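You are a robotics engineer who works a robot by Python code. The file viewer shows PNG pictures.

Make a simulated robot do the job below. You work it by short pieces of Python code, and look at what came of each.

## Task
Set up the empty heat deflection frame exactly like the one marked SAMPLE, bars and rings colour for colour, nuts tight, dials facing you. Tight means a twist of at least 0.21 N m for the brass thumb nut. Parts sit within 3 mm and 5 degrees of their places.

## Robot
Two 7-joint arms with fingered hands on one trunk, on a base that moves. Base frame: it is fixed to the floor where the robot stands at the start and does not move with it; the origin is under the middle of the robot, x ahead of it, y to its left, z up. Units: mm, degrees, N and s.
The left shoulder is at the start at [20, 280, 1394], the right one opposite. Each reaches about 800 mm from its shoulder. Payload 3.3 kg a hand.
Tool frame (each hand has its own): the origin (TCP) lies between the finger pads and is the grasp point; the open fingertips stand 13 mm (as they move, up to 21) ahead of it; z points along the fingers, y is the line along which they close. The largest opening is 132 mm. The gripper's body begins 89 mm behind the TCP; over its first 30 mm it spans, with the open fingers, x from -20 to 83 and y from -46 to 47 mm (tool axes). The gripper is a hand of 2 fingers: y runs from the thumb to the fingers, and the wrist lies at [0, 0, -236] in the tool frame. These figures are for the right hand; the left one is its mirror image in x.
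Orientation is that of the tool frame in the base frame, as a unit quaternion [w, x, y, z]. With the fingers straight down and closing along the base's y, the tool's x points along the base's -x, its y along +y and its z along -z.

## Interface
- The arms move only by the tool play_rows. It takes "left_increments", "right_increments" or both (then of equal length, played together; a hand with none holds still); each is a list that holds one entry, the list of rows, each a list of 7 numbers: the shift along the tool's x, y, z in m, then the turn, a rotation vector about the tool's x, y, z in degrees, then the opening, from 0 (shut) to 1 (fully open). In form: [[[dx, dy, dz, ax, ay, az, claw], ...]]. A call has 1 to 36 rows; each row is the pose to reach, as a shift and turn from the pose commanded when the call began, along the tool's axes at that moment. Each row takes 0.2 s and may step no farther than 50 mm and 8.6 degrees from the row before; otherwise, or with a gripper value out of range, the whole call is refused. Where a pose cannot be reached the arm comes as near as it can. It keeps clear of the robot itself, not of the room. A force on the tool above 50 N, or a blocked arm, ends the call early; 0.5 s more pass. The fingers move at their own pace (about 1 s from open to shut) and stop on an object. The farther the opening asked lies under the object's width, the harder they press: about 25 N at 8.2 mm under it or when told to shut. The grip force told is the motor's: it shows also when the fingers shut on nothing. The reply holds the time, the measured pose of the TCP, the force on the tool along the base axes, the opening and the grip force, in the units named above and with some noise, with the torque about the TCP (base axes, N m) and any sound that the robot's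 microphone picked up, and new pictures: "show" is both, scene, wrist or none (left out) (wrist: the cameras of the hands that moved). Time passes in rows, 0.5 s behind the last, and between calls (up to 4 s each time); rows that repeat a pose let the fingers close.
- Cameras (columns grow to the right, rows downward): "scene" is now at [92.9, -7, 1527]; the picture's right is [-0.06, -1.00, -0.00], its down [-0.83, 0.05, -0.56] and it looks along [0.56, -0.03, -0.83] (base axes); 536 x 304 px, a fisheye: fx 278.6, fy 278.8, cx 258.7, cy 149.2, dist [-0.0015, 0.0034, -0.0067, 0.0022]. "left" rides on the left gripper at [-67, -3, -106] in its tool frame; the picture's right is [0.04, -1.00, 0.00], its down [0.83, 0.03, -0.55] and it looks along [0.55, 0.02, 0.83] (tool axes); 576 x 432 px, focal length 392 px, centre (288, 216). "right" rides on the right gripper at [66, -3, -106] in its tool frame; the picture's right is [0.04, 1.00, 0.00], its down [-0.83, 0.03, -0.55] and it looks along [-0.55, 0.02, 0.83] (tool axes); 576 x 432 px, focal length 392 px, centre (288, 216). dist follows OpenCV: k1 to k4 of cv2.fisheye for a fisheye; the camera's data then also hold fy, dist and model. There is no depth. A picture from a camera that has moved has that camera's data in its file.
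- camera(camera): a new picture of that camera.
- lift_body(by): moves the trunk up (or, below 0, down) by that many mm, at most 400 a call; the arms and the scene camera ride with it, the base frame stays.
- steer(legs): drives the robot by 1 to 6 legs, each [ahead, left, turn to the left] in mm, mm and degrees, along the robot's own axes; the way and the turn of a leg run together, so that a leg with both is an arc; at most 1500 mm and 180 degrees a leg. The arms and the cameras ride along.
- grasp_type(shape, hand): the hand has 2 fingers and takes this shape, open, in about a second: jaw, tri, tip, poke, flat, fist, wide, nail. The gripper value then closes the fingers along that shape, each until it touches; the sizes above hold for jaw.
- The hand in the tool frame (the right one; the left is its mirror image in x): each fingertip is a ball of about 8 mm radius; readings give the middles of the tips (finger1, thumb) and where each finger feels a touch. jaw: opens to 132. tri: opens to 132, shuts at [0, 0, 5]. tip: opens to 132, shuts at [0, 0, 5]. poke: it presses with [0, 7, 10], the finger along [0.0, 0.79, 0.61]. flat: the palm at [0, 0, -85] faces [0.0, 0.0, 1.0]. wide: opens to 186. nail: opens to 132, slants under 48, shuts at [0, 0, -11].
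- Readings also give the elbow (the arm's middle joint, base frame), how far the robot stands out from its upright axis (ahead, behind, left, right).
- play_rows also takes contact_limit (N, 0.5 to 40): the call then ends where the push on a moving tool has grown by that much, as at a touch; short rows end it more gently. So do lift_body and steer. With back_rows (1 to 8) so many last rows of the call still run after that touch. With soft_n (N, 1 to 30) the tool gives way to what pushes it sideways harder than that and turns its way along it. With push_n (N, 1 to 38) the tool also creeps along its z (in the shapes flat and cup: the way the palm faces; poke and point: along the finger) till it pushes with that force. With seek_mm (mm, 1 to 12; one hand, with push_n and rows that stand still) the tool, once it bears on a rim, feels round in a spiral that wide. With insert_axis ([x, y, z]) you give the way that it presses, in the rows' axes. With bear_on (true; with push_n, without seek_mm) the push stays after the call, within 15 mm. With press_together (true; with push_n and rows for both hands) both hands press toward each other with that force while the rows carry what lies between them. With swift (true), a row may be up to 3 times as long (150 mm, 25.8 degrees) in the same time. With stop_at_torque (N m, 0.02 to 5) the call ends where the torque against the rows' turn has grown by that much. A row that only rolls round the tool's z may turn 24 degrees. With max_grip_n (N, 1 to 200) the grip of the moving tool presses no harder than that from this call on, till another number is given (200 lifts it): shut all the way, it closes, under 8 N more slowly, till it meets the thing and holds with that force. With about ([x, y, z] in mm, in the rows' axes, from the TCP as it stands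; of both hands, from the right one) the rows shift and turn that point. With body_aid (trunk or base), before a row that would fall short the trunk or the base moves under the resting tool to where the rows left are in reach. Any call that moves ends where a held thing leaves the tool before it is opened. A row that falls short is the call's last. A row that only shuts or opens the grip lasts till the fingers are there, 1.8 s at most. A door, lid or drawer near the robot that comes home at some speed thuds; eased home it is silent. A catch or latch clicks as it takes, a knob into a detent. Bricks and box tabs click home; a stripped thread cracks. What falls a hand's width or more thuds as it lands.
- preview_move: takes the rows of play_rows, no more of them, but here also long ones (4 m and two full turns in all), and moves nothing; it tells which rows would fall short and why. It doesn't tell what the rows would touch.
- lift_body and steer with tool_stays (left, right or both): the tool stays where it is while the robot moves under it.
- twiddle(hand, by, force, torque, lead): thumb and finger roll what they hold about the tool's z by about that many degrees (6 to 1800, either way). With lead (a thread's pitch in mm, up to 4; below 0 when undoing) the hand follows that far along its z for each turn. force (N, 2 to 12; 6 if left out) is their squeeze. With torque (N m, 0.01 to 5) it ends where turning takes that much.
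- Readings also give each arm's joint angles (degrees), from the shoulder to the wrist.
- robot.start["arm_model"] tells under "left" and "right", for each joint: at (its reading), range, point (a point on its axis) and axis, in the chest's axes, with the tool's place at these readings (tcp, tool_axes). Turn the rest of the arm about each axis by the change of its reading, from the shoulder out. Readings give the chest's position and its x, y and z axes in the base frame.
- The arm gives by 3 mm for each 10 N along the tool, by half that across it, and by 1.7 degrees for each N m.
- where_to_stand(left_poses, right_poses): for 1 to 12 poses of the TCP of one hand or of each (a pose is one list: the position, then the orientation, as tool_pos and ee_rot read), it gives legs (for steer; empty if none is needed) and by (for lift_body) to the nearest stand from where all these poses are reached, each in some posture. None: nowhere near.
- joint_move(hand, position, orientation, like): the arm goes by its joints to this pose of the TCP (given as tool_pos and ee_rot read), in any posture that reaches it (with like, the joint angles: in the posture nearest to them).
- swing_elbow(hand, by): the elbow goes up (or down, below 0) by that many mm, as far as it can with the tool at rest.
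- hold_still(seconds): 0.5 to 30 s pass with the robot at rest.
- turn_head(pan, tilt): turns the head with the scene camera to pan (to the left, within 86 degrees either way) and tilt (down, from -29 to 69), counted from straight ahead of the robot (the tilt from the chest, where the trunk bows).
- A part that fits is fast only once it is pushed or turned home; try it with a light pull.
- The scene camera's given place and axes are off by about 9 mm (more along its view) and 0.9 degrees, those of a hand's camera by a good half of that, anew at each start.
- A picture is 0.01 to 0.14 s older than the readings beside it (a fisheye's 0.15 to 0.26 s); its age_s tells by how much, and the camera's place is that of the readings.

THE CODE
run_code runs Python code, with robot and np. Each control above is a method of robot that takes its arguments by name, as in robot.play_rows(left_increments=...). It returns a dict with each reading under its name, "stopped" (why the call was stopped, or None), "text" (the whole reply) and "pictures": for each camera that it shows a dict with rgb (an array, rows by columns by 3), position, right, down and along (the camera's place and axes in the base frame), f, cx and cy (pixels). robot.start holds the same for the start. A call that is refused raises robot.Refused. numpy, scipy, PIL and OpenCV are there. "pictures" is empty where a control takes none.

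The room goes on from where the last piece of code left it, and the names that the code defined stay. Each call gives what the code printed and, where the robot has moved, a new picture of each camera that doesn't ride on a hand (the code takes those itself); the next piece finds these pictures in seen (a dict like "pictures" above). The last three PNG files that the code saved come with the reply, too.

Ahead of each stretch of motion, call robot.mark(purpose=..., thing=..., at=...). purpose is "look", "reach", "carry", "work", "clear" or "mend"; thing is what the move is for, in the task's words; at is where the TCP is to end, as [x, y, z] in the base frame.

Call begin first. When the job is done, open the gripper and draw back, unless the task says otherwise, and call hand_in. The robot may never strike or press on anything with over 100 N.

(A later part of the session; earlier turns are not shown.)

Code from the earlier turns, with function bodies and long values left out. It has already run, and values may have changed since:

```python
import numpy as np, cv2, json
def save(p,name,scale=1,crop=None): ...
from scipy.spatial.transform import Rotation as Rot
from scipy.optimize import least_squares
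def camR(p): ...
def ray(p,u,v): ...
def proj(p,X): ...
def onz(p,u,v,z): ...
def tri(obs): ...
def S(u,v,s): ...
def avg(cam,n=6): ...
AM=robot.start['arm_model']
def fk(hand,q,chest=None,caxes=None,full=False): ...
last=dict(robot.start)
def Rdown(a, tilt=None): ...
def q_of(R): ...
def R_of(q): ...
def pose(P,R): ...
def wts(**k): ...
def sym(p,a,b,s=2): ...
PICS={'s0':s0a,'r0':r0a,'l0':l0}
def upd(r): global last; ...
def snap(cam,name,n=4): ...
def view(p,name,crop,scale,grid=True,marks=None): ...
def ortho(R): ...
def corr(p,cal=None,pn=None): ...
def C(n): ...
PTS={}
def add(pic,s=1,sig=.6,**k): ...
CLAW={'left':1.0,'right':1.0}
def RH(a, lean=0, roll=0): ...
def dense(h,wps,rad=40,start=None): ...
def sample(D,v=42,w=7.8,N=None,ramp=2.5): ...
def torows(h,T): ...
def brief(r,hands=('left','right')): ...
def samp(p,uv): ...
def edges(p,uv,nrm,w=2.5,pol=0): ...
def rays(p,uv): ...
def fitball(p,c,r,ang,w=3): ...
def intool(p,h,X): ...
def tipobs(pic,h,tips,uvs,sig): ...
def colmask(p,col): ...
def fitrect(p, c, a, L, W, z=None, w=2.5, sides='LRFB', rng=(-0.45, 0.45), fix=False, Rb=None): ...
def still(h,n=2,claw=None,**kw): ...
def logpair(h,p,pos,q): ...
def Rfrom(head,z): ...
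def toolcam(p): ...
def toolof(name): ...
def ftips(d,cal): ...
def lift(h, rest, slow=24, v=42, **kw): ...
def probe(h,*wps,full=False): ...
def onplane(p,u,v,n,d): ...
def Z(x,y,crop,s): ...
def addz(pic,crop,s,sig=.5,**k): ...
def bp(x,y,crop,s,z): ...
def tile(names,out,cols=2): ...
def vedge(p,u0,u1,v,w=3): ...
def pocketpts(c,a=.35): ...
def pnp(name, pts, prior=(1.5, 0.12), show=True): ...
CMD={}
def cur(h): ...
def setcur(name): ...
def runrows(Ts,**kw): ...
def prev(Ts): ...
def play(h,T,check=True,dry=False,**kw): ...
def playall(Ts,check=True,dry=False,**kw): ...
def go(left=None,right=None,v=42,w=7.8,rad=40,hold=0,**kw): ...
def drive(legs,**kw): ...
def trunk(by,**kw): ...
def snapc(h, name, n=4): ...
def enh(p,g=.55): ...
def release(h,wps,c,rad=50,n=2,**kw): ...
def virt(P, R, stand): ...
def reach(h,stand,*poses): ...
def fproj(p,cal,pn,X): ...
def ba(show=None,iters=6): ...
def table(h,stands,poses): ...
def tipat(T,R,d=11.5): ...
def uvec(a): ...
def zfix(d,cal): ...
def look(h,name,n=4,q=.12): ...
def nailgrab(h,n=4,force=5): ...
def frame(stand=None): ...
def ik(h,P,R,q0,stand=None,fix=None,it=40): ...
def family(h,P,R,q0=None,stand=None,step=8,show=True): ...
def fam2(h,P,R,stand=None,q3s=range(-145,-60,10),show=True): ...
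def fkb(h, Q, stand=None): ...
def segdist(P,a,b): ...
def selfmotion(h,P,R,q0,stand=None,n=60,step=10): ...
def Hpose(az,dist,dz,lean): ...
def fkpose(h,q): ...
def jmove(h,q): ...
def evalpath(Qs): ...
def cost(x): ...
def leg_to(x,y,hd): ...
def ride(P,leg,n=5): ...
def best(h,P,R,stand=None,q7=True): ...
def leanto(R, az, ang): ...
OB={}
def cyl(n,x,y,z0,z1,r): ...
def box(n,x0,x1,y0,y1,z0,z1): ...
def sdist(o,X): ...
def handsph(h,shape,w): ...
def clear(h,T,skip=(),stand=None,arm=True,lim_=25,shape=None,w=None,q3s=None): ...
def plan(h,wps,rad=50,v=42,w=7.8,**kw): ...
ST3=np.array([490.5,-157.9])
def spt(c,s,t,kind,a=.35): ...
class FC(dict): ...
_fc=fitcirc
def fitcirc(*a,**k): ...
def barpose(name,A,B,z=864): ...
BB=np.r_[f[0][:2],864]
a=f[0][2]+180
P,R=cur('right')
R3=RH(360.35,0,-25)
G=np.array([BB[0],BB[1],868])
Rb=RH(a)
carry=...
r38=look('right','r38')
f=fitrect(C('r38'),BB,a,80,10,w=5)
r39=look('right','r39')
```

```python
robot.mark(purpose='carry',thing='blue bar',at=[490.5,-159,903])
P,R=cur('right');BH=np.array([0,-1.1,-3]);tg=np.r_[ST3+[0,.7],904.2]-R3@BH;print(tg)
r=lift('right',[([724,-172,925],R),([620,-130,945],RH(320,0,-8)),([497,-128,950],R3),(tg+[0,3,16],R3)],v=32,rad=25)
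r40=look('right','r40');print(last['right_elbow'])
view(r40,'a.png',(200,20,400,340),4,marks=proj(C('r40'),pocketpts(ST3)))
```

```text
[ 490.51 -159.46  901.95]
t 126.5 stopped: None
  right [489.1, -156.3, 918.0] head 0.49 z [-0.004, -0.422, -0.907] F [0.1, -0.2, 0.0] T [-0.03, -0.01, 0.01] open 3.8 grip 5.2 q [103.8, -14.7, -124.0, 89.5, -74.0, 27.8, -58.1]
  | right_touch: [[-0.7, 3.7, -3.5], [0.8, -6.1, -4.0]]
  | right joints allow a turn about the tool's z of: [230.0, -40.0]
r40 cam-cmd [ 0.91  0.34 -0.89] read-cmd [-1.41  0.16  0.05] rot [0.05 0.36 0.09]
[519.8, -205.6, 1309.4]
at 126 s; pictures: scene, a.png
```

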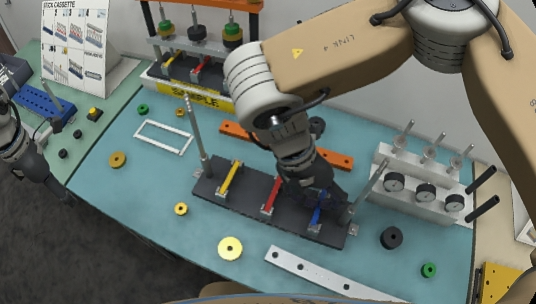

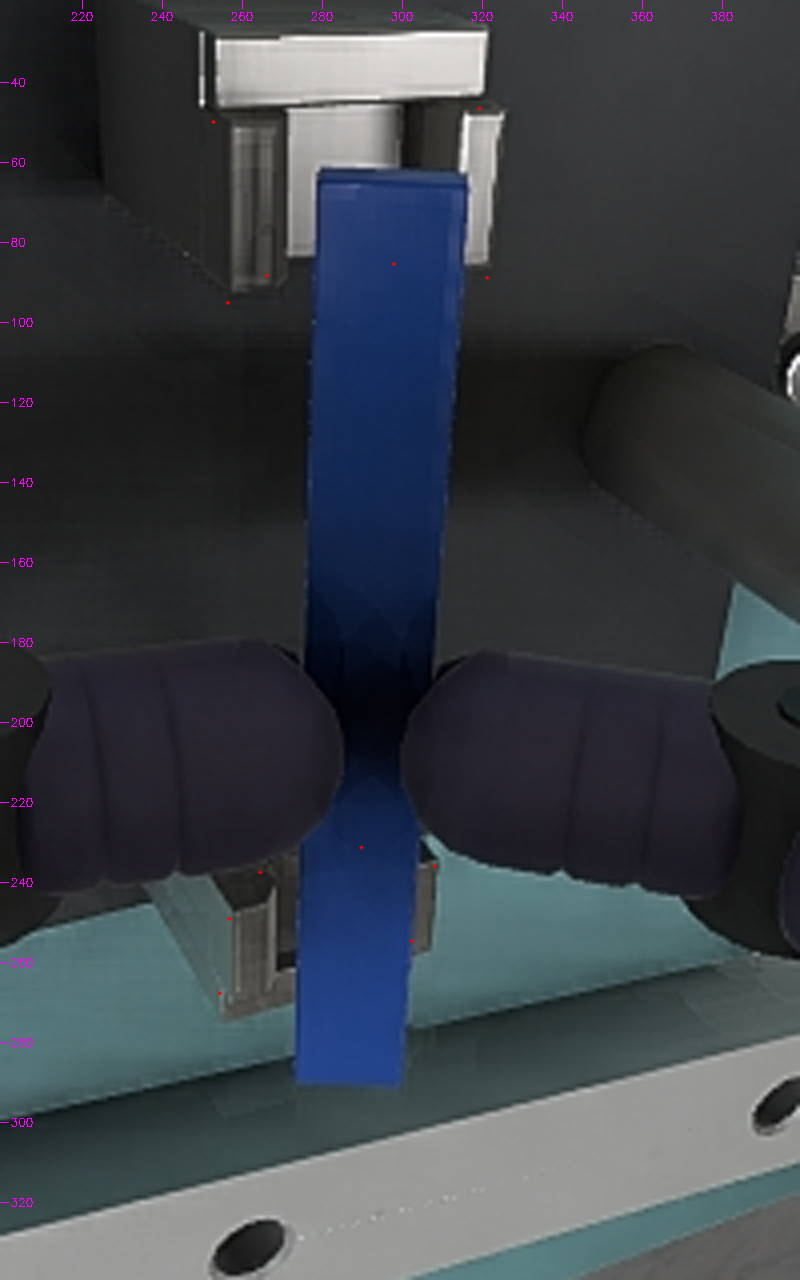

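```python
cz=((200,20),4)
pnp('r40',[(spt(ST3,1,1,'w'),Z(232,292,*cz)),(spt(ST3,1,-1,'w'),Z(489,265,*cz)),(spt(ST3,-1,1,'w'),Z(232,907,*cz)),(spt(ST3,-1,-1,'w'),Z(438,860,*cz)),(spt(ST3,1,1,'o'),Z(216,39,*cz)),(spt(ST3,1,-1,'o'),Z(487,32,*cz))])
setcur('r40');print(CMD['right'][0])
tc=toolcam(r40)
for z in(-5.5,-4.3):
    cs=np.array([onz(tc,*Z(*c,*cz),z) for c in((318,182),(467,186),(296,1083),(403,1086))]);print(z,cs.round(1).tolist(),cs.mean(0))
BH=np.array([cs.mean(0)[0]+.1,cs.mean(0)[1],-2.5]);tg=np.r_[ST3+[0,.7],904.2]-R3@BH;print(tg)
r=go(right=[(tg+[0,0,6],R3),(tg,R3)],v=4.5,rad=3,contact_limit=2.5)
r41=look('right','r41');view(r41,'a.png',(200,20,400,340),4)
```

```text
r40 pose fix [-0.9   0.64  1.07  0.02 -0.05  0.01] px res [-0.1  0.7 -0.1  1.3  0.2  0.3 -0.3 -0.9  0.1 -0.4  0.1 -0.7]
[ 490.52 -155.48  918.13]
-5.5 [[40.1, -6.5, -5.5], [40.3, 3.0, -5.5], [-38.8, -6.4, -5.5], [-38.9, 3.4, -5.5]] [ 0.66 -1.62 -5.5 ]
-4.3 [[39.9, -6.5, -4.3], [40.0, 3.1, -4.3], [-40.0, -6.5, -4.3], [-40.1, 3.5, -4.3]] [-0.06 -1.58 -4.3 ]
[ 490.47 -159.68  902.6 ]
t 128.0 stopped: None
  right [490.5, -159.9, 901.0] head 0.38 z [0.005, -0.418, -0.908] F [-0.4, -1.1, 1.0] T [-0.02, -0.01, -0.01] open 3.9 grip 4.9 q [101.7, -14.6, -125.3, 89.5, -73.0, 25.5, -57.3]
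  | right_touch: [[0.0, 4.4, -3.6], [0.0, -5.7, -3.7]]
  | right joints allow a turn about the tool's z of: [230.0, -40.0]
r41 cam-cmd [ 0.33 -1.18  0.15] read-cmd [ 0.03 -0.22 -1.6 ] rot [ 0.17 -0.09  0.09]
at 128 s; pictures: scene, a.png
```

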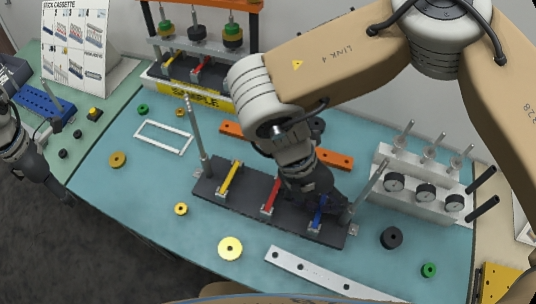

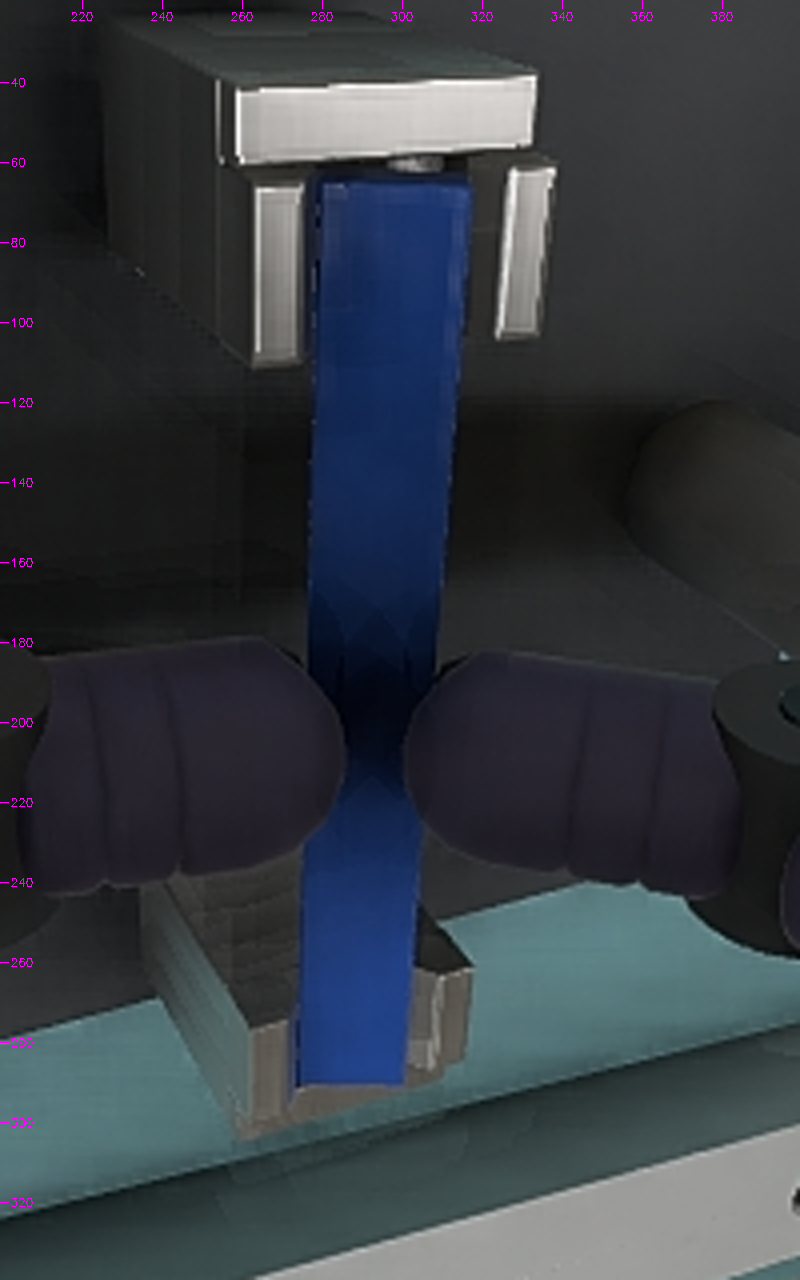

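```python
def best(h,P,R,stand=None,q7=True,q3s=(-140,-128,-116,-104,-92,-80,-68)):
    lim=np.array(AM[h]['range']);bst=(-99,None,None);q=None
    for q3 in q3s:
        for seed in([q] if q is not None else [])+[[100,20,q3,100,-65,10,0],[90,80,q3,90,-65,0,0],[70,10,q3,70,-45,0,100],[130,30,q3,110,-65,40,-100]]:
            q,pts=ik(h,np.array(P,float),R,seed,stand,fix=(2,q3),it=40)
            if q is None: continue
            q=(q+180)%360-180;m=np.minimum(q-lim[:,0],lim[:,1]-q)
            if not q7: m[6]=99
            if m.min()>bst[0]: bst=(m.min(),q.copy(),pts,m.argmin()+1)
            if m[:6].min()>-25: break
    return bst
def margins(h,stands,poses,oracle=True):
    print(' '*20,*[k[:9].ljust(9) for k in poses])
    for st in stands:
        o=[]
        for P,R in poses.values():
            b=best(h,P,R,st);s='none' if b[1] is None else '%d/j%d'%(b[0],b[3])
            if oracle and reach(h,st,(P,R))[0]!='ok': s+='!'
            o.append(s.ljust(9))
        print(str(st).replace(' ','').ljust(20),*o)
poses={'svpick':([370,-256,873],RH(-95)),'svmid':([410,-140,1010],RH(-90)),'svhigh':([490,-63,1140],RH(-90)),'svlow':([490,-63,960],RH(-90)),'rod3':([682,-432,1000],RH(180)),'rod3up':([682,-432,1120],RH(180)),'rod1':([681,-282,1000],RH(180)),'st1':([489,32,1130],RH(90+180)),'st1low':([489,32,1040],RH(270)),'st3':([490,-158,1130],RH(270)),'dial3':([582,-433,945],RH(180)),'st1top':([489,32,1200],RH(180)),'blackB':([714,-90,875],RH(180)),'orange':([631,-38,873],RH(270)),'greenR':([453,-428,873],RH(180)),'yelM':([363,-25,873],RH(270))}
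margins('right',[(114,-76,19,1400),(114,-76,19,1340),(130,-60,18,1380),(140,-40,18,1380),(150,-60,22,1380)],poses)
```

```text
svpick    svmid     svhigh    svlow     rod3      rod3up    rod1      st1       st1low    st3       dial3     st1top    blackB    orange    greenR    yelM     
(114,-76,19,1400)    27/j4     19/j3     21/j5     20/j5     19/j3!    7/j5!     19/j3!    11/j2     10/j2!    19/j3     28/j5     11/j2     none!     none!     39/j4     14/j2    
(114,-76,19,1340)    13/j4     13/j4     22/j5     19/j5     16/j5!    6/j5!     19/j3!    11/j2     11/j2     19/j3     19/j3     10/j2!    none!     none!     28/j4     14/j2    
(130,-60,18,1380)    20/j4     13/j4     23/j5     20/j5     19/j3!    7/j3      19/j3!    13/j2     12/j2     18/j4     25/j5     13/j2     none!     none!     35/j4     15/j2    
(140,-40,18,1380)    18/j4     8/j4      23/j5     19/j5     19/j3!    7/j3      19/j3!    17/j2     16/j2     12/j4     25/j5     17/j2     none!     7/j3!     35/j4     16/j5    
(150,-60,22,1380)    16/j4     6/j4      25/j5     19/j5     19/j3     6/j5      19/j3     17/j2     17/j2     8/j4      25/j5     18/j2     none!     19/j2!    29/j4     15/j5
at 128 s; pictures: scene
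```

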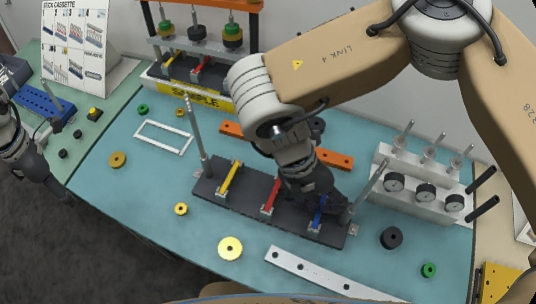

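```python
P,R=cur('right')
robot.mark(purpose='clear',thing='blue bar',at=[470,-115,975])
c=16/132
D=dense('right',[(P-R[:,2]*40,R,c),([470,-115,975],RH(330,0,-5),.25)],30);T=sample(D,v=30,N=sample(D,v=30))
T=(np.vstack([[P,P],T[0]]),np.concatenate([[R,R],T[1]]),np.r_[c,c,np.maximum(T[2],c)])
clear('right',T)
r=play('right',T)
r42=look('right','r42');save(r42,'a.png',2)
leg=leg_to(140,-70,20);print(leg,ride(last['right_tool_pos'],leg),ride(last['left_tool_pos'],leg))
```

```text
near: [(4, 'postRcol', 'finger', 0), (6, 'postR', 'finger', 0), (19, 'plate', 'finger', 0), (21, 'sup3B', 'finger', 0), (21, 'sup3F', 'finger', 0), (24, 'sup2B', 'finger', 0), (25, 'sup2F', 'finger', 0)]
t 131.1 stopped: None
  right [468.7, -114.1, 974.8] head -30.41 z [-0.044, -0.077, -0.996] F [0.0, 0.2, 0.1] T [-0.01, 0.0, 0.01] open 29.9 grip 0.1 q [110.5, 1.4, -107.7, 110.0, -68.8, 17.5, -16.7]
  | right joints allow a turn about the tool's z of: [190.0, -160.0]
r42 cam-cmd [-0.83 -0.91 -1.12] read-cmd [-1.3  0.9 -0.2] rot [-0.11 -0.04 -0.33]
[6.319898169224483, 104.2071879060169, -5.199999999999999] [[460.0, -96.0], [453.0, -79.0], [445.0, -61.0], [438.0, -42.0]] [[286.0, 306.0], [287.0, 328.0], [289.0, 349.0], [291.0, 371.0]]
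at 131 s; pictures: scene, a.png
```

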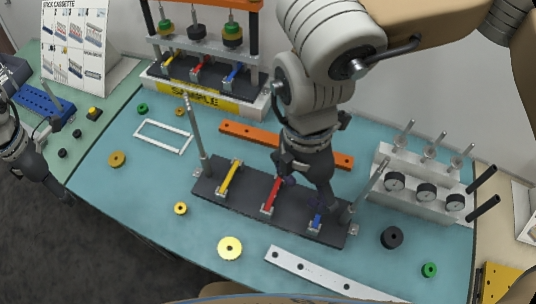

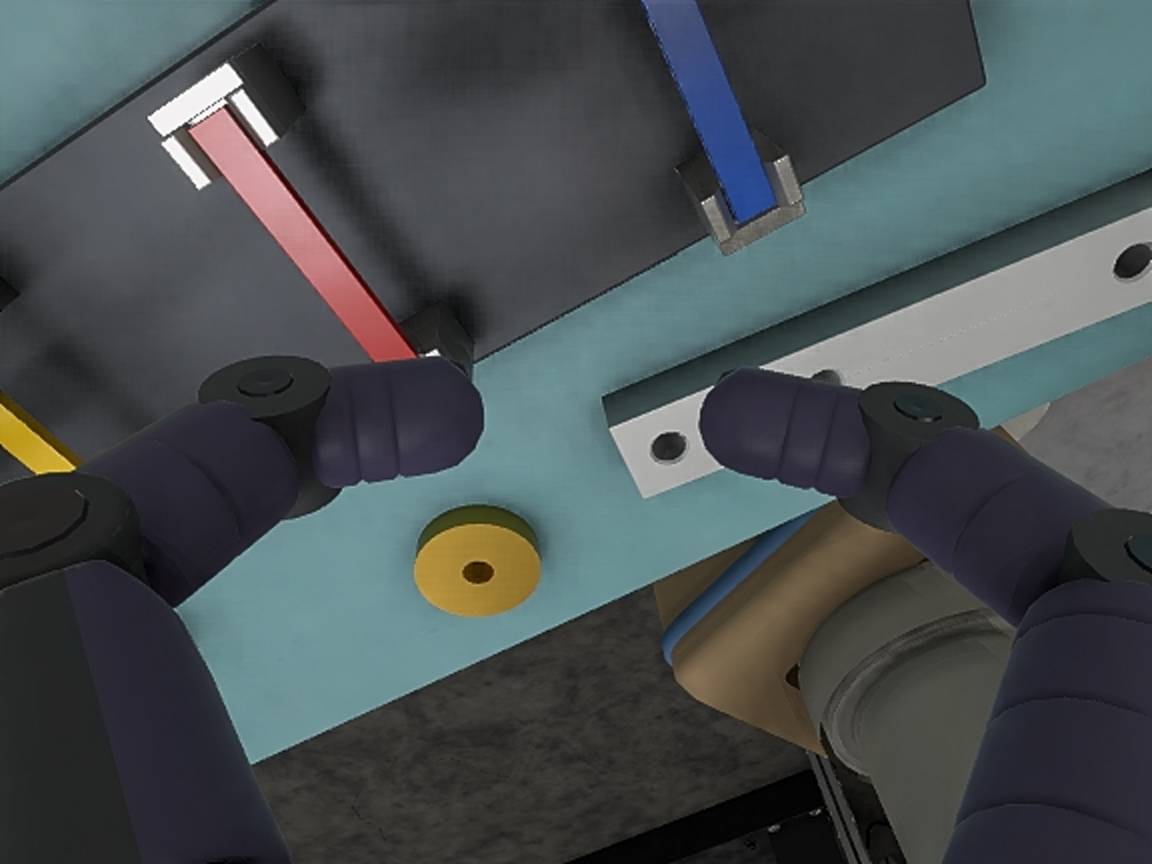

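```python
add('r42',2,sv1=(668.5,447),sv3=(1134,261),yelM=(478,572),svFL=(644,498))
robot.mark(purpose='reach',thing='silver guide beam',at=[370,-256,873])
r=drive([leg])
r=trunk(120,tool_stays='right')
r=upd(robot.grasp_type(shape='jaw',hand='right'));CLAW['right']=1
r43=look('right','r43');save(r43,'a.png',2)
s43=snap('scene','s43');save(s43,'b.png',3)
```

```text
t 132.7 stopped: None
  left [290.6, 372.6, 988.9] head 166.90 z [-0.002, -0.004, -1.0] F [0.3, 1.2, -0.2] T [0.04, -0.02, -0.02] open 38.1 grip 0.1 q [125.9, 58.8, -125.6, 130.9, -75.1, 10.2, -145.3]
  right [438.4, -41.9, 973.6] head -35.55 z [-0.05, -0.076, -0.996] F [0.0, 0.0, 0.2] T [-0.01, 0.02, 0.01] open 29.9 grip 0.0 q [110.5, 1.3, -107.8, 109.9, -68.8, 17.6, -16.9]
[139.7, -64.9, 20.0] [144.4, -59.6, 1257.2]
t 135.1 stopped: None
  left [291.4, 373.9, 1107.7] head 166.67 z [-0.002, -0.002, -1.0] F [-0.1, 0.6, 1.0] T [-0.01, -0.02, 0.01] open 38.1 grip 0.1 q [113.6, 61.5, -109.9, 130.0, -83.6, 9.1, -146.2]
  right [437.0, -43.2, 973.5] head -35.67 z [-0.051, -0.074, -0.996] F [-0.3, 0.4, 0.2] T [0.0, 0.0, -0.01] open 29.9 grip 0.1 q [93.9, -3.3, -120.4, 99.3, -61.3, 3.5, -23.3]
[143.6, -61.2, 1377.5]
r43 cam-read [1.97 0.54 0.29]
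at 136 s; pictures: scene, a.png, b.png
```

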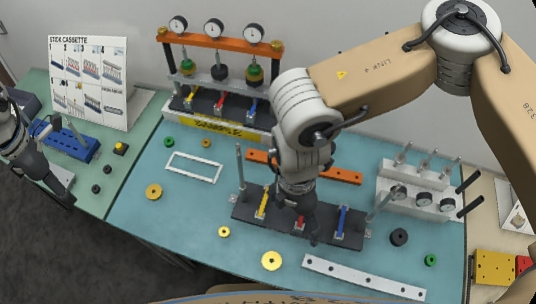

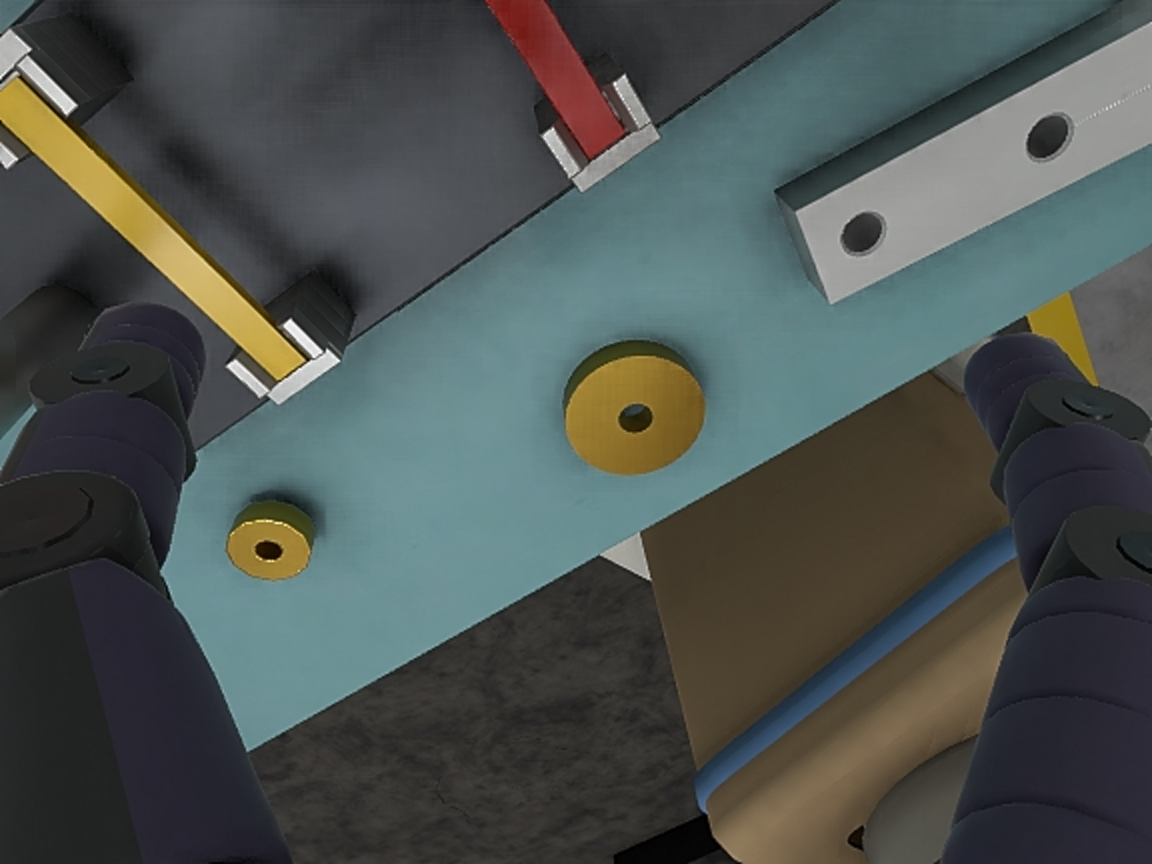

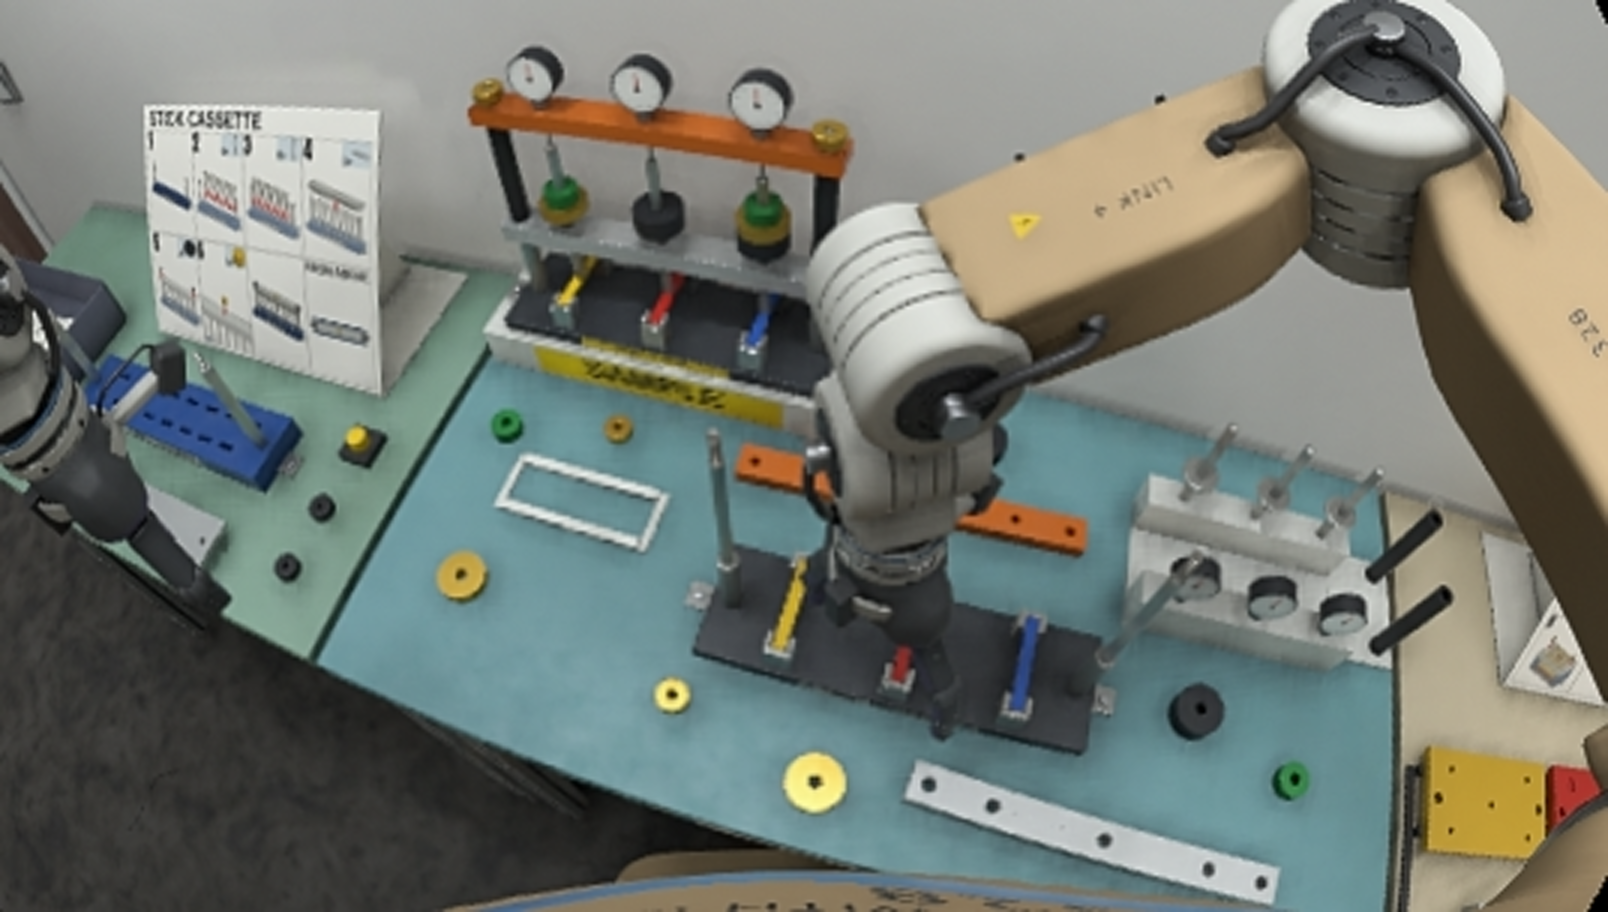

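```python
import inspect, time
print({k:(v if not isinstance(v,np.ndarray) else v.shape) for k,v in OB.items()} if isinstance(OB,dict) else OB)
print(cur('right'), CLAW)
p=snap('scene','s44'); save(PICS['s44'],'s44.png',2)
look('right','r44'); save(PICS['r44'],'r44.png',1.5)
```

```text
{'postL': ('c', np.float64(489.3), np.float64(83.8), 860, 1115, 5), 'postLcol': ('c', np.float64(489.3), np.float64(83.8), 860, 947, 9.5), 'postR': ('c', np.float64(490.6), np.float64(-210.5), 860, 1115, 5), 'postRcol': ('c', np.float64(490.6), np.float64(-210.5), 860, 947, 9.5), 'rod1': ('c', np.float64(681.3684189704593), np.float64(-281.6861972669887), 860, 1019, 4), 'collar1': ('c', np.float64(681.3684189704593), np.float64(-281.6861972669887), 946, 951, 18), 'dial1': ('b', array([ 569.96, -304.11,  915.  ]), array([ 591.96, -262.11,  964.  ])), 'rod2': ('c', np.float64(682.7828022083614), np.float64(-356.81052835036974), 860, 1019, 4), 'collar2': ('c', np.float64(682.7828022083614), np.float64(-356.81052835036974), 946, 951, 18), 'dial2': ('b', array([ 570.27, -379.08,  915.  ]), array([ 592.27, -337.08,  964.  ])), 'rod3': ('c', np.float64(682.4847590522403), np.float64(-432.3915831594504), 860, 1019, 4), 'collar3': ('c', np.float64(682.4847590522403), np.float64(-432.3915831594504), 946, 951, 18), 'dial3': ('b', array([ 571.59, -453.85,  915.  ]), array([ 593.59, -411.85,  964.  ])), 'slF': ('c', np.float64(603.3759739902164), np.float64(-527.1927182707726), 860, 980, 8.5), 'slB': ('c', np.float64(683.4324840810317), np.float64(-526.7383506695766), 860, 980, 8.5), 'rackF': ('b', array([ 562, -472,  860]), array([ 602, -246,  913])), 'rackB': ('b', array([ 667, -469,  860]), array([ 700, -245,  910])), 'sample': ('b', array([672,  30, 860]), array([ 800,  425, 1210])), 'wall': ('b',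 array([  806, -2000,     0]), array([ 900, 2000, 3000])), 'table': ('b', array([  308, -2000,   830]), array([ 803, 2000,  860])), 'plate': ('b', array([ 437, -232,  860]), array([543, 102, 875])), 'card': ('b', array([  640, -1100,   860]), array([ 800, -713, 1125])), 'sup1B': ('b', array([518.4,  20.7, 860. ]), array([535.4,  42.7, 906.6])), 'sup1F': ('b', array([443.4,  20.7, 860. ]), array([460.4,  42.7, 906.6])), 'sup2B': ('b', array([518.9, -74.1, 860. ]), array([535.9, -52.1, 906.6])), 'sup2F': ('b', array([443.9, -74.1, 860. ]), array([460.9, -52.1, 906.6])), 'sup3B': ('b', array([ 519.4, -169.1,  860. ]), array([ 536.4, -147.1,  906.6])), 'sup3F': ('b', array([ 444.4, -169.1,  860. ]), array([ 461.4, -147.1,  906.6]))}
(array([438.38, -42.8 , 974.12]), array([[ 0.81, -0.58, -0.05],
       [-0.58, -0.81, -0.07],
       [ 0.  ,  0.09, -1.  ]])) {'left': 0.3, 'right': 1}
r44 cam-cmd [0.49 0.13 0.07] read-cmd [-1.48 -0.4  -0.22] rot [-0.  0. -0.]
at 136 s; pictures: s44.png, r44.png
```

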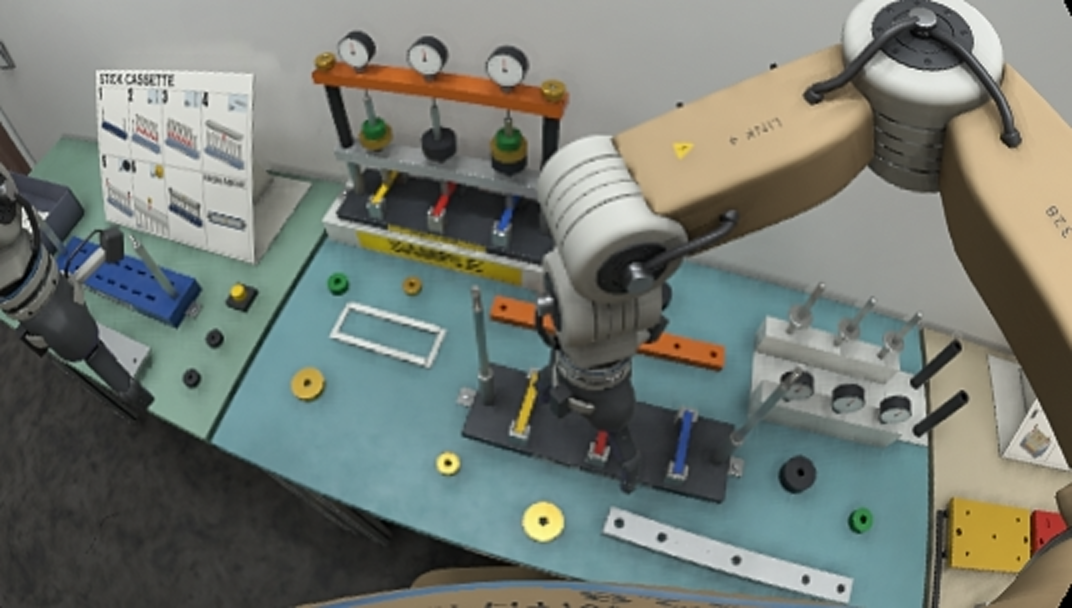

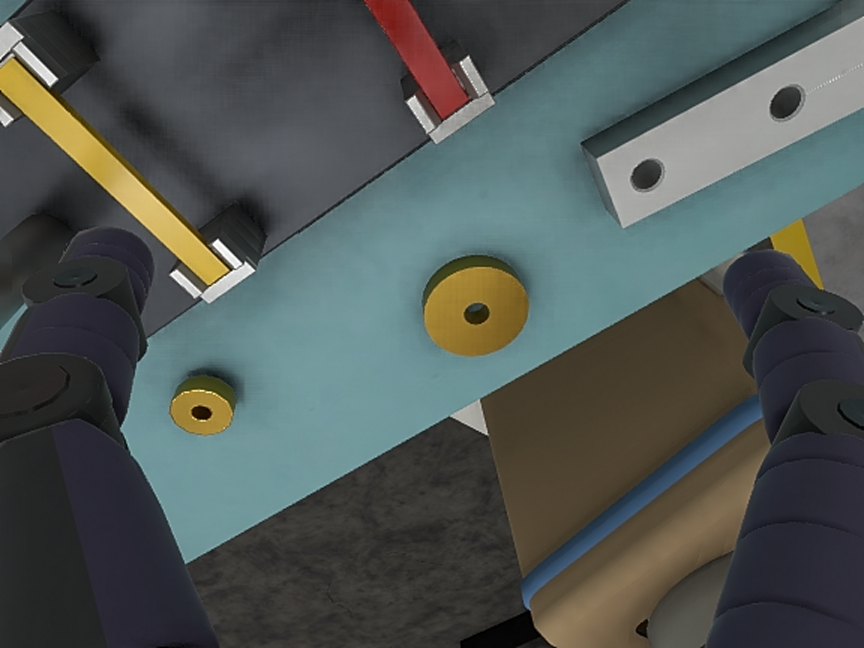

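```python
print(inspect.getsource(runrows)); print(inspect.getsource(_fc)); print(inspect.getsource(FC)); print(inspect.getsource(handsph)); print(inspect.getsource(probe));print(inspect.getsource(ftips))
print(list(PICS))
view(PICS['s44'],'a.png',(145,5,300,150),6)
```

```text
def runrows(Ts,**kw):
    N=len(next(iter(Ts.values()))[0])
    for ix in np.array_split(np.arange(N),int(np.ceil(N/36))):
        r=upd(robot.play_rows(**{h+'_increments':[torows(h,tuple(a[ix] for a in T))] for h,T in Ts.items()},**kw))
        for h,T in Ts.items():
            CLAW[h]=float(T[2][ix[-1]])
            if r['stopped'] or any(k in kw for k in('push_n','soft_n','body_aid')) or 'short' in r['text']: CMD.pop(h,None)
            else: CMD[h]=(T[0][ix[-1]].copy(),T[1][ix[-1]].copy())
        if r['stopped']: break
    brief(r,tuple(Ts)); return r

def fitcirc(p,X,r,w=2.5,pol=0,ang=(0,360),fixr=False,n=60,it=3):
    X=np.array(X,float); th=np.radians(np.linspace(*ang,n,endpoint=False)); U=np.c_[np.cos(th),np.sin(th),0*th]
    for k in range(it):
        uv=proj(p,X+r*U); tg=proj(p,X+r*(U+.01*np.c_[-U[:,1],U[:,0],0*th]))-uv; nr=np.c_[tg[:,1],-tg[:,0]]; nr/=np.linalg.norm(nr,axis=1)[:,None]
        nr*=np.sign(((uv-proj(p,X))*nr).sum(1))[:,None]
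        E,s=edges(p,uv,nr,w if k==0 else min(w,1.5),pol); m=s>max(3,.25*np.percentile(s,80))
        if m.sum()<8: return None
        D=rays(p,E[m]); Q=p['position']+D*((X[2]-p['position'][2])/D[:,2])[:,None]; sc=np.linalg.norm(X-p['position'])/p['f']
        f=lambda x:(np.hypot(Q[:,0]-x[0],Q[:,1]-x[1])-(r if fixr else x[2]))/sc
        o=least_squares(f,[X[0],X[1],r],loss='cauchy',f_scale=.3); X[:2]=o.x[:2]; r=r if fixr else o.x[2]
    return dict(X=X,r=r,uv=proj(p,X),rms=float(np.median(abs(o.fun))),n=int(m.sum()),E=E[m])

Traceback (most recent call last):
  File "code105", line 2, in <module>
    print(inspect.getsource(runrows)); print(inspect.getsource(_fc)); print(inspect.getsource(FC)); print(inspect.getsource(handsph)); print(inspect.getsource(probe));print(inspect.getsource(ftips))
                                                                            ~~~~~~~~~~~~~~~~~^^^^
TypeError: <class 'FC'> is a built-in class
at 136 s; pictures: none, as the robot has not moved
```

```python
print(list(PICS))
view(PICS['s44'],'a.png',(145,5,300,150),6)
st=(139.9,-65.2,20,1378)
margins('right',[st],{'grasp':((369.8,-255.8,876),RH(265.1)),'up':((400,-220,980),RH(266)),'up2':((440,-150,1100),RH(268)),'over':((490,-63.3,1140),RH(270.3)),'seat':((490,-63.3,957),RH(270.3))})
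```

```text
['s0', 'r0', 'l0', 's1', 'l1', 'r1', 's2', 'l2', 'r2', 's3', 'l3', 'r3', 'l4', 'l5', 's5', 'tmp', 'l6', 'l7', 'r7', 'l8', 'l9', 's9', 'l10', 's10', 'l11', 'r12', 'r13', 'r14', 'r15', 's15', 'r16', 's16', 'r17', 'r18', 's18', 'r19', 'r20', 'r21', 'r22', 'r23', 'r24', 'r25', 'r26', 'r27', 'r28', 'r29', 'r30', 'r31', 'r32', 's32', 'r33', 'r34', 'r35', 'r36', 'r37', 'r38', 'r39', 'r40', 'r41', 'r42', 'r43', 's43', 's44', 'r44']
                     grasp     up        up2       over      seat     
(139.9,-65.2,20,1378) 17/j4     1/j4      5/j4      24/j5     19/j5
at 136 s; pictures: scene, a.png
```

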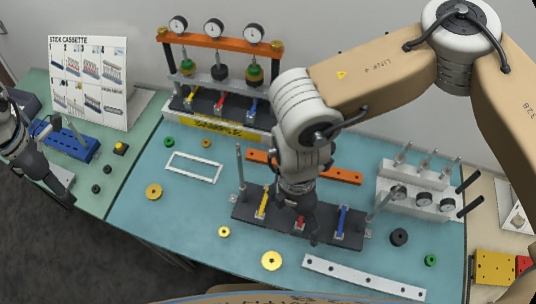

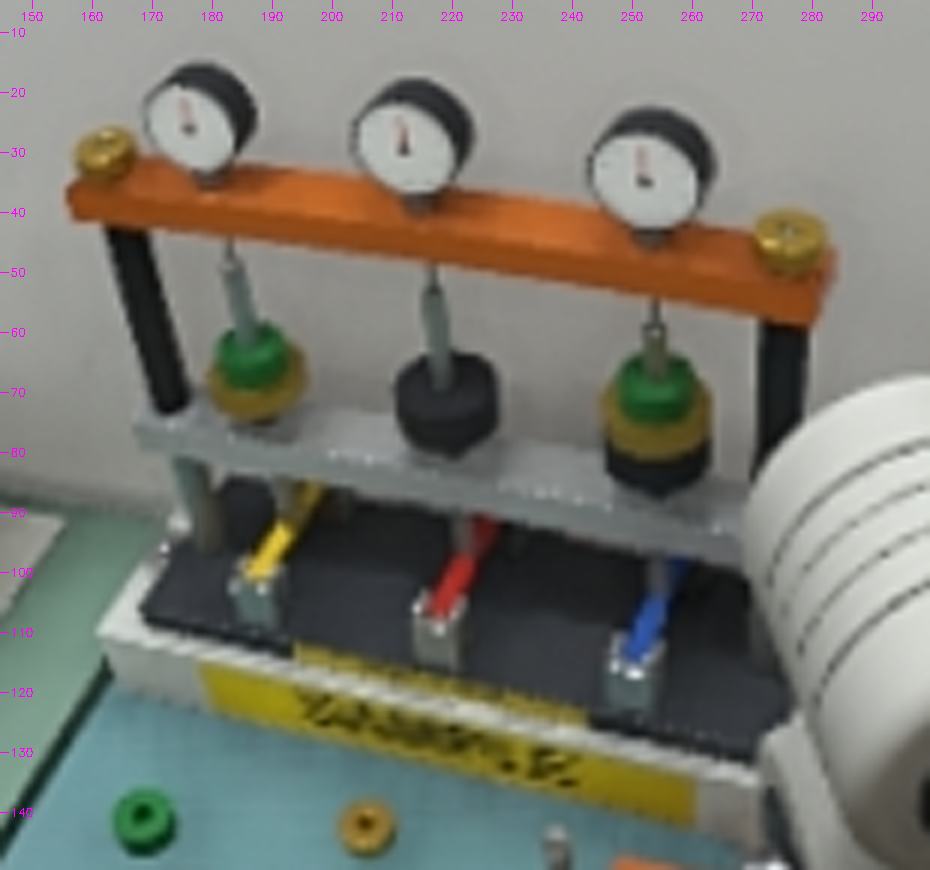

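```python
p=C('r44')
for n in ('sv1','sv2'):
    o=fitcirc(p,[*PTS[n][:2],879.7],5.3,w=3); print(n,PTS[n],o['X'],o['r'],o['rms'])
o=fitcirc(p,PTS['yelM'],22,w=3); print('yelM',o['X'],o['r'],o['rms'])
SV=np.array([370.0,-255.8,879.7])
T=plan('right',[((402,-130,965),RH(295),.6),((371,-245,945),RH(267),.45),((370,-255.8,915),RH(265.1),.45)],rad=60)
```

```text
sv1 [ 382.79 -109.23  879.83] [ 381.93 -108.57  879.7 ] 5.607388152016788 0.14630409478019585
sv2 [ 378.36 -161.28  879.67] [ 377.33 -160.28  879.7 ] 5.443230104009779 0.08754886873107084
yelM [362.46 -24.35 871.8 ] 22.88606165795931 0.10802992555533814
11 rows; every row is in reach
near: []
at 136 s; pictures: scene
```

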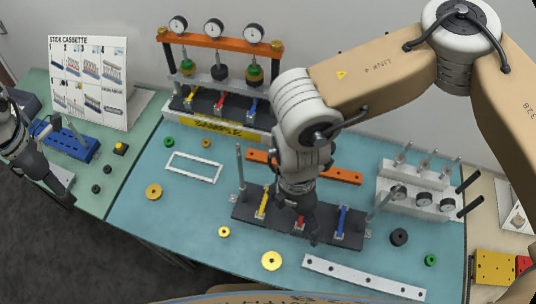

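```python
robot.mark(purpose='reach',thing='silver guide beam',at=[369,-255,877])
T=plan('right',[((402,-130,965),RH(295),.6),((370,-245,945),RH(267),.45),((369,-255,915),RH(265.1),.45)],rad=60)
play('right',T,max_grip_n=40)
look('right','r45'); p=C('r45')
for n in ('sv1','sv2','sv3'):
    o=fitcirc(p,[*(PTS[n][:2]+[-1,.8]),879.7],5.4,w=4); print(n,PTS[n],o and (o['X'],o['r'],o['rms']))
view(p,'a.png',(0,0,576,432),1.6,marks=proj(p,[PTS[n] for n in ('sv1','sv2','sv3')]))
```

```text
11 rows; every row is in reach
near: []
t 138.7 stopped: None
  right [369.2, -256.8, 914.4] head -94.94 z [0.0, 0.006, -1.0] F [0.7, -0.2, -0.4] T [-0.02, -0.02, 0.01] open 58.9 grip 0.1 q [72.9, 34.0, -128.0, 137.0, -64.2, -44.1, 32.3]
  | right joints allow a turn about the tool's z of: [140.0, -200.0]
r45 cam-cmd [ 1.44 -1.37 -1.21] read-cmd [ 0.2 -1.8 -0.6] rot [ 0.21  0.01 -0.01]
sv1 [ 382.79 -109.23  879.83] (array([ 383.03, -108.9 ,  879.7 ]), np.float64(5.32922969153438), 0.2107055340561319)
sv2 [ 378.36 -161.28  879.67] (array([ 378.38, -160.67,  879.7 ]), np.float64(5.345495420974625), 0.16853193825436016)
sv3 [ 370.15 -255.82  879.08] (array([ 370.07, -254.28,  879.7 ]), np.float64(6.36341155673405), 0.07780208500425706)
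at 139 s; pictures: scene, a.png
```

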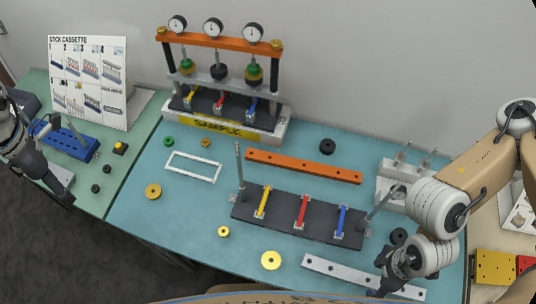

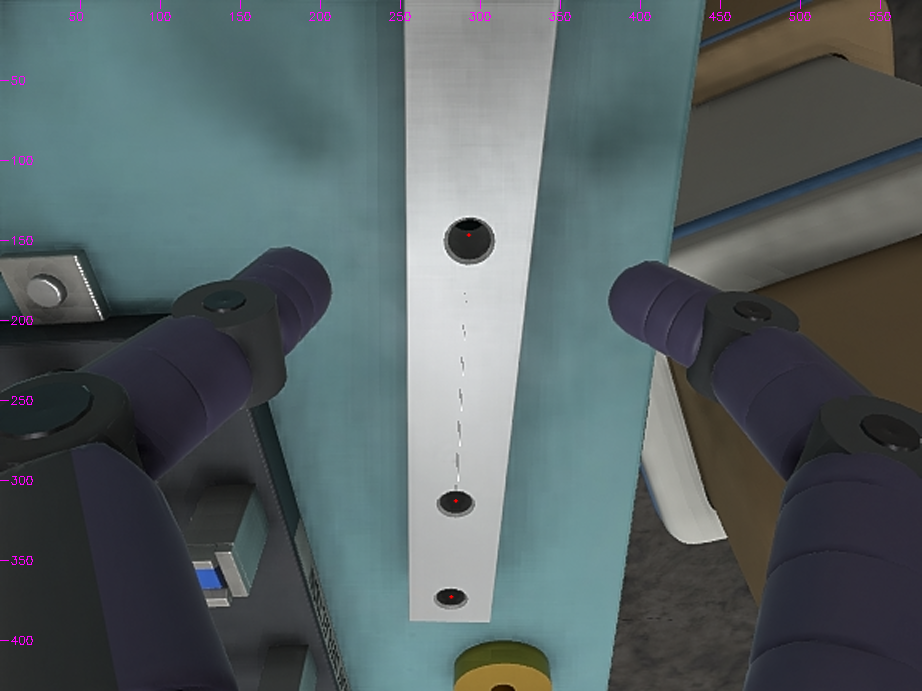

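```python
p=C('r45')
for z in (879.7,878.7):
    Q=[]
    for n in ('sv1','sv2','sv3'):
        o=fitcirc(p,[*(PTS[n][:2]+[0,1]),z],6.4,w=1.5); Q.append(o['X']); print(z,n,o['X'],o['r'],o['rms'])
    print(np.linalg.norm(np.diff(Q,axis=0),axis=1))
    print(fitrect(p,[370,-255,z],85,324,30,sides='LRF',rng=(-.1,.45)))
print(cur('right')[0])
```

```text
879.7 sv1 [ 383.02 -108.9   879.7 ] 5.334289981881509 0.19627900880822988
879.7 sv2 [ 378.5  -159.48  879.7 ] 6.330551735448853 0.1580106301932397
879.7 sv3 [ 370.07 -254.28  879.7 ] 6.363194904717829 0.082904569417179
[50.78 95.18]
(array([ 370.08, -254.14,   84.94,  324.  ,   31.42]), 0.07, {'L': 40, 'R': 40, 'F': 10})
878.7 sv1 [ 383.12 -107.44  878.7 ] 5.3662085369797685 0.20999259758263875
878.7 sv2 [ 378.44 -159.57  878.7 ] 5.388089472025716 0.14680406450315373
878.7 sv3 [ 370.07 -253.83  878.7 ] 6.40747361523639 0.08046969880690846
[52.34 94.63]
(array([ 370.18, -252.57,   84.94,  324.  ,   31.65]), 0.07, {'L': 40, 'R': 40, 'F': 10})
[ 369.54 -255.71  914.5 ]
at 139 s; pictures: none, as the robot has not moved
```

```python
robot.mark(purpose='reach',thing='silver guide beam',at=[370,-254,878])
go(right=[((370.1,-254.2,877.5),RH(264.94),.36)],v=25)
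r=still('right',4,claw=0.12,max_grip_n=40)
print(r['right_fingertips']); 
look('right','r46'); p=C('r46')
view(p,'a.png',(0,0,576,432),1.6)
```

```text
t 140.6 stopped: None
  right [367.5, -253.7, 877.0] head -94.87 z [-0.003, 0.0, -1.0] F [-0.6, -0.4, -0.1] T [0.01, 0.01, -0.01] open 46.8 grip 0.1 q [65.2, 35.6, -125.5, 128.0, -58.6, -45.9, 20.4]
  | right joints allow a turn about the tool's z of: [150.0, -190.0]
t 142.6 stopped: None
  right [368.1, -252.1, 875.9] head -94.87 z [-0.003, 0.0, -1.0] F [0.0, 0.5, -0.1] T [0.01, 0.04, 0.02] open 29.2 grip 25.1 q [65.0, 35.7, -125.5, 127.8, -58.4, -45.9, 20.1]
  | left_mean force: [0.17, 0.05, -0.12]
  | right_mean force: [0.55, -0.06, 0.3]
  | right_touch: [[-0.1, 15.5, 4.4], [0.4, -16.0, 3.5]]
  | right joints allow a turn about the tool's z of: [150.0, -190.0]
[[-0.1, 20.6, 4.4], [0.0, -21.4, 3.5]]
r46 cam-cmd [-1.79  1.64 -1.56] read-cmd [-2.   2.1 -1.6] rot [-0.03  0.17  0.25]
at 143 s; pictures: scene, a.png
```

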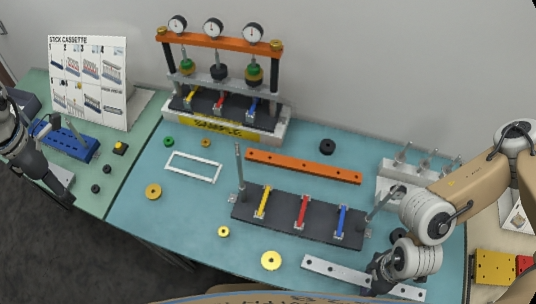

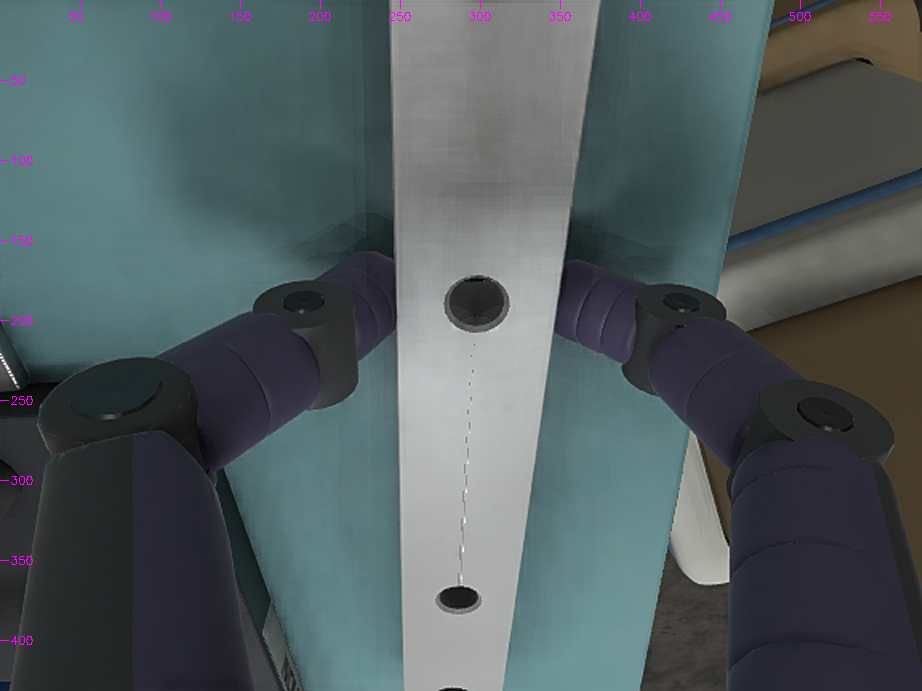

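```python
def circ(c,r,n=40,ang=(0,360),ax=(0,1)):
    th=np.radians(np.linspace(*ang,n,endpoint=False));X=np.zeros((n,3))+c;Tn=np.zeros((n,3))
    X[:,ax[0]]+=r*np.cos(th);X[:,ax[1]]+=r*np.sin(th);Tn[:,ax[0]]=-np.sin(th);Tn[:,ax[1]]=np.cos(th);return X,Tn
def seg(a,b,n=20):
    a,b=np.array(a,float),np.array(b,float);return a+np.linspace(0,1,n)[:,None]*(b-a),np.repeat([(b-a)/np.linalg.norm(b-a)],n,0)
def fitmodel(p,curves,P,R,sig=(3,3,3,3,3,3),ws=(3,1.5,1.2),show=True):
    # rigid model (curves in its own frame) posed at P,R in p's frame; sig: priors for shift (mm) and turn about own axes (deg)
    X=np.vstack([c[0] for c in curves]);Tn=np.vstack([c[1] for c in curves]);K=np.concatenate([[i]*len(c[0]) for i,c in enumerate(curves)])
    x=np.zeros(6);P=np.array(P,float)
    def W(x,X): return X@(R@Rot.from_rotvec(np.radians(x[3:])).as_matrix()).T+P+x[:3]
    for w in ws:
        uv=proj(p,W(x,X));t=proj(p,W(x,X+Tn*.1))-uv;nr=np.c_[t[:,1],-t[:,0]];nr/=np.linalg.norm(nr,axis=1)[:,None]
        E,g=edges(p,uv,nr,w);m=g>3
        f=lambda x:np.r_[((proj(p,W(x,X[m]))-E[m])*nr[m]).sum(1)/.5,x/np.array(sig)]
        o=least_squares(f,x,loss='cauchy',f_scale=1.);x=o.x
    Pn,Rn=P+x[:3],R@Rot.from_rotvec(np.radians(x[3:])).as_matrix()
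    if show: print('fit',Pn,'turn',x[3:],'res',[(int((K[m]==i).sum()),round(float(np.median(abs(o.fun[:-6][K[m]==i]))*.5),2)) if (K[m]==i).any() else None for i in range(len(curves))],'sd',np.sqrt(np.diag(np.linalg.inv(o.jac.T@o.jac))))
    return Pn,Rn,proj(p,W(x,X))
def beamcurves(W=31.6,r=6.4,x0=-110,x1=45,holes=(0,-94.75)):
    return [seg((x0,s*W/2,0),(x1,s*W/2,0),40) for s in(1,-1)]+[circ((h,0,0),r) for h in holes]
pt=toolcam(PICS['r46'])
Pb,Rb,uv=fitmodel(pt,beamcurves(),(0,0,-3.7),np.eye(3),ws=(5,3,1.5))
view(pt,'a.png',(200,60,400,432),2.5,marks=uv)
POSTC=np.array([489.9,-63.0]); 
T=plan('right',[((369,-252,900),RH(265)),((405,-130,965),RH(268)),((440,-70,1070),RH(270)),((452,-63,1150),RH(270.35)),((489.9,-63,1146),RH(270.35))],rad=60,v=36)
```

```text
fit [ 2.2   0.27 -2.89] turn [ 0.1  -0.38  0.12] res [(40, 0.1), (40, 0.16), (39, 0.15), (39, 0.12)] sd [0.12 0.03 0.19 0.68 0.08 0.03]
14 rows; every row is in reach
near: [(14, 'table', 'finger', 0)]
at 143 s; pictures: scene, a.png
```

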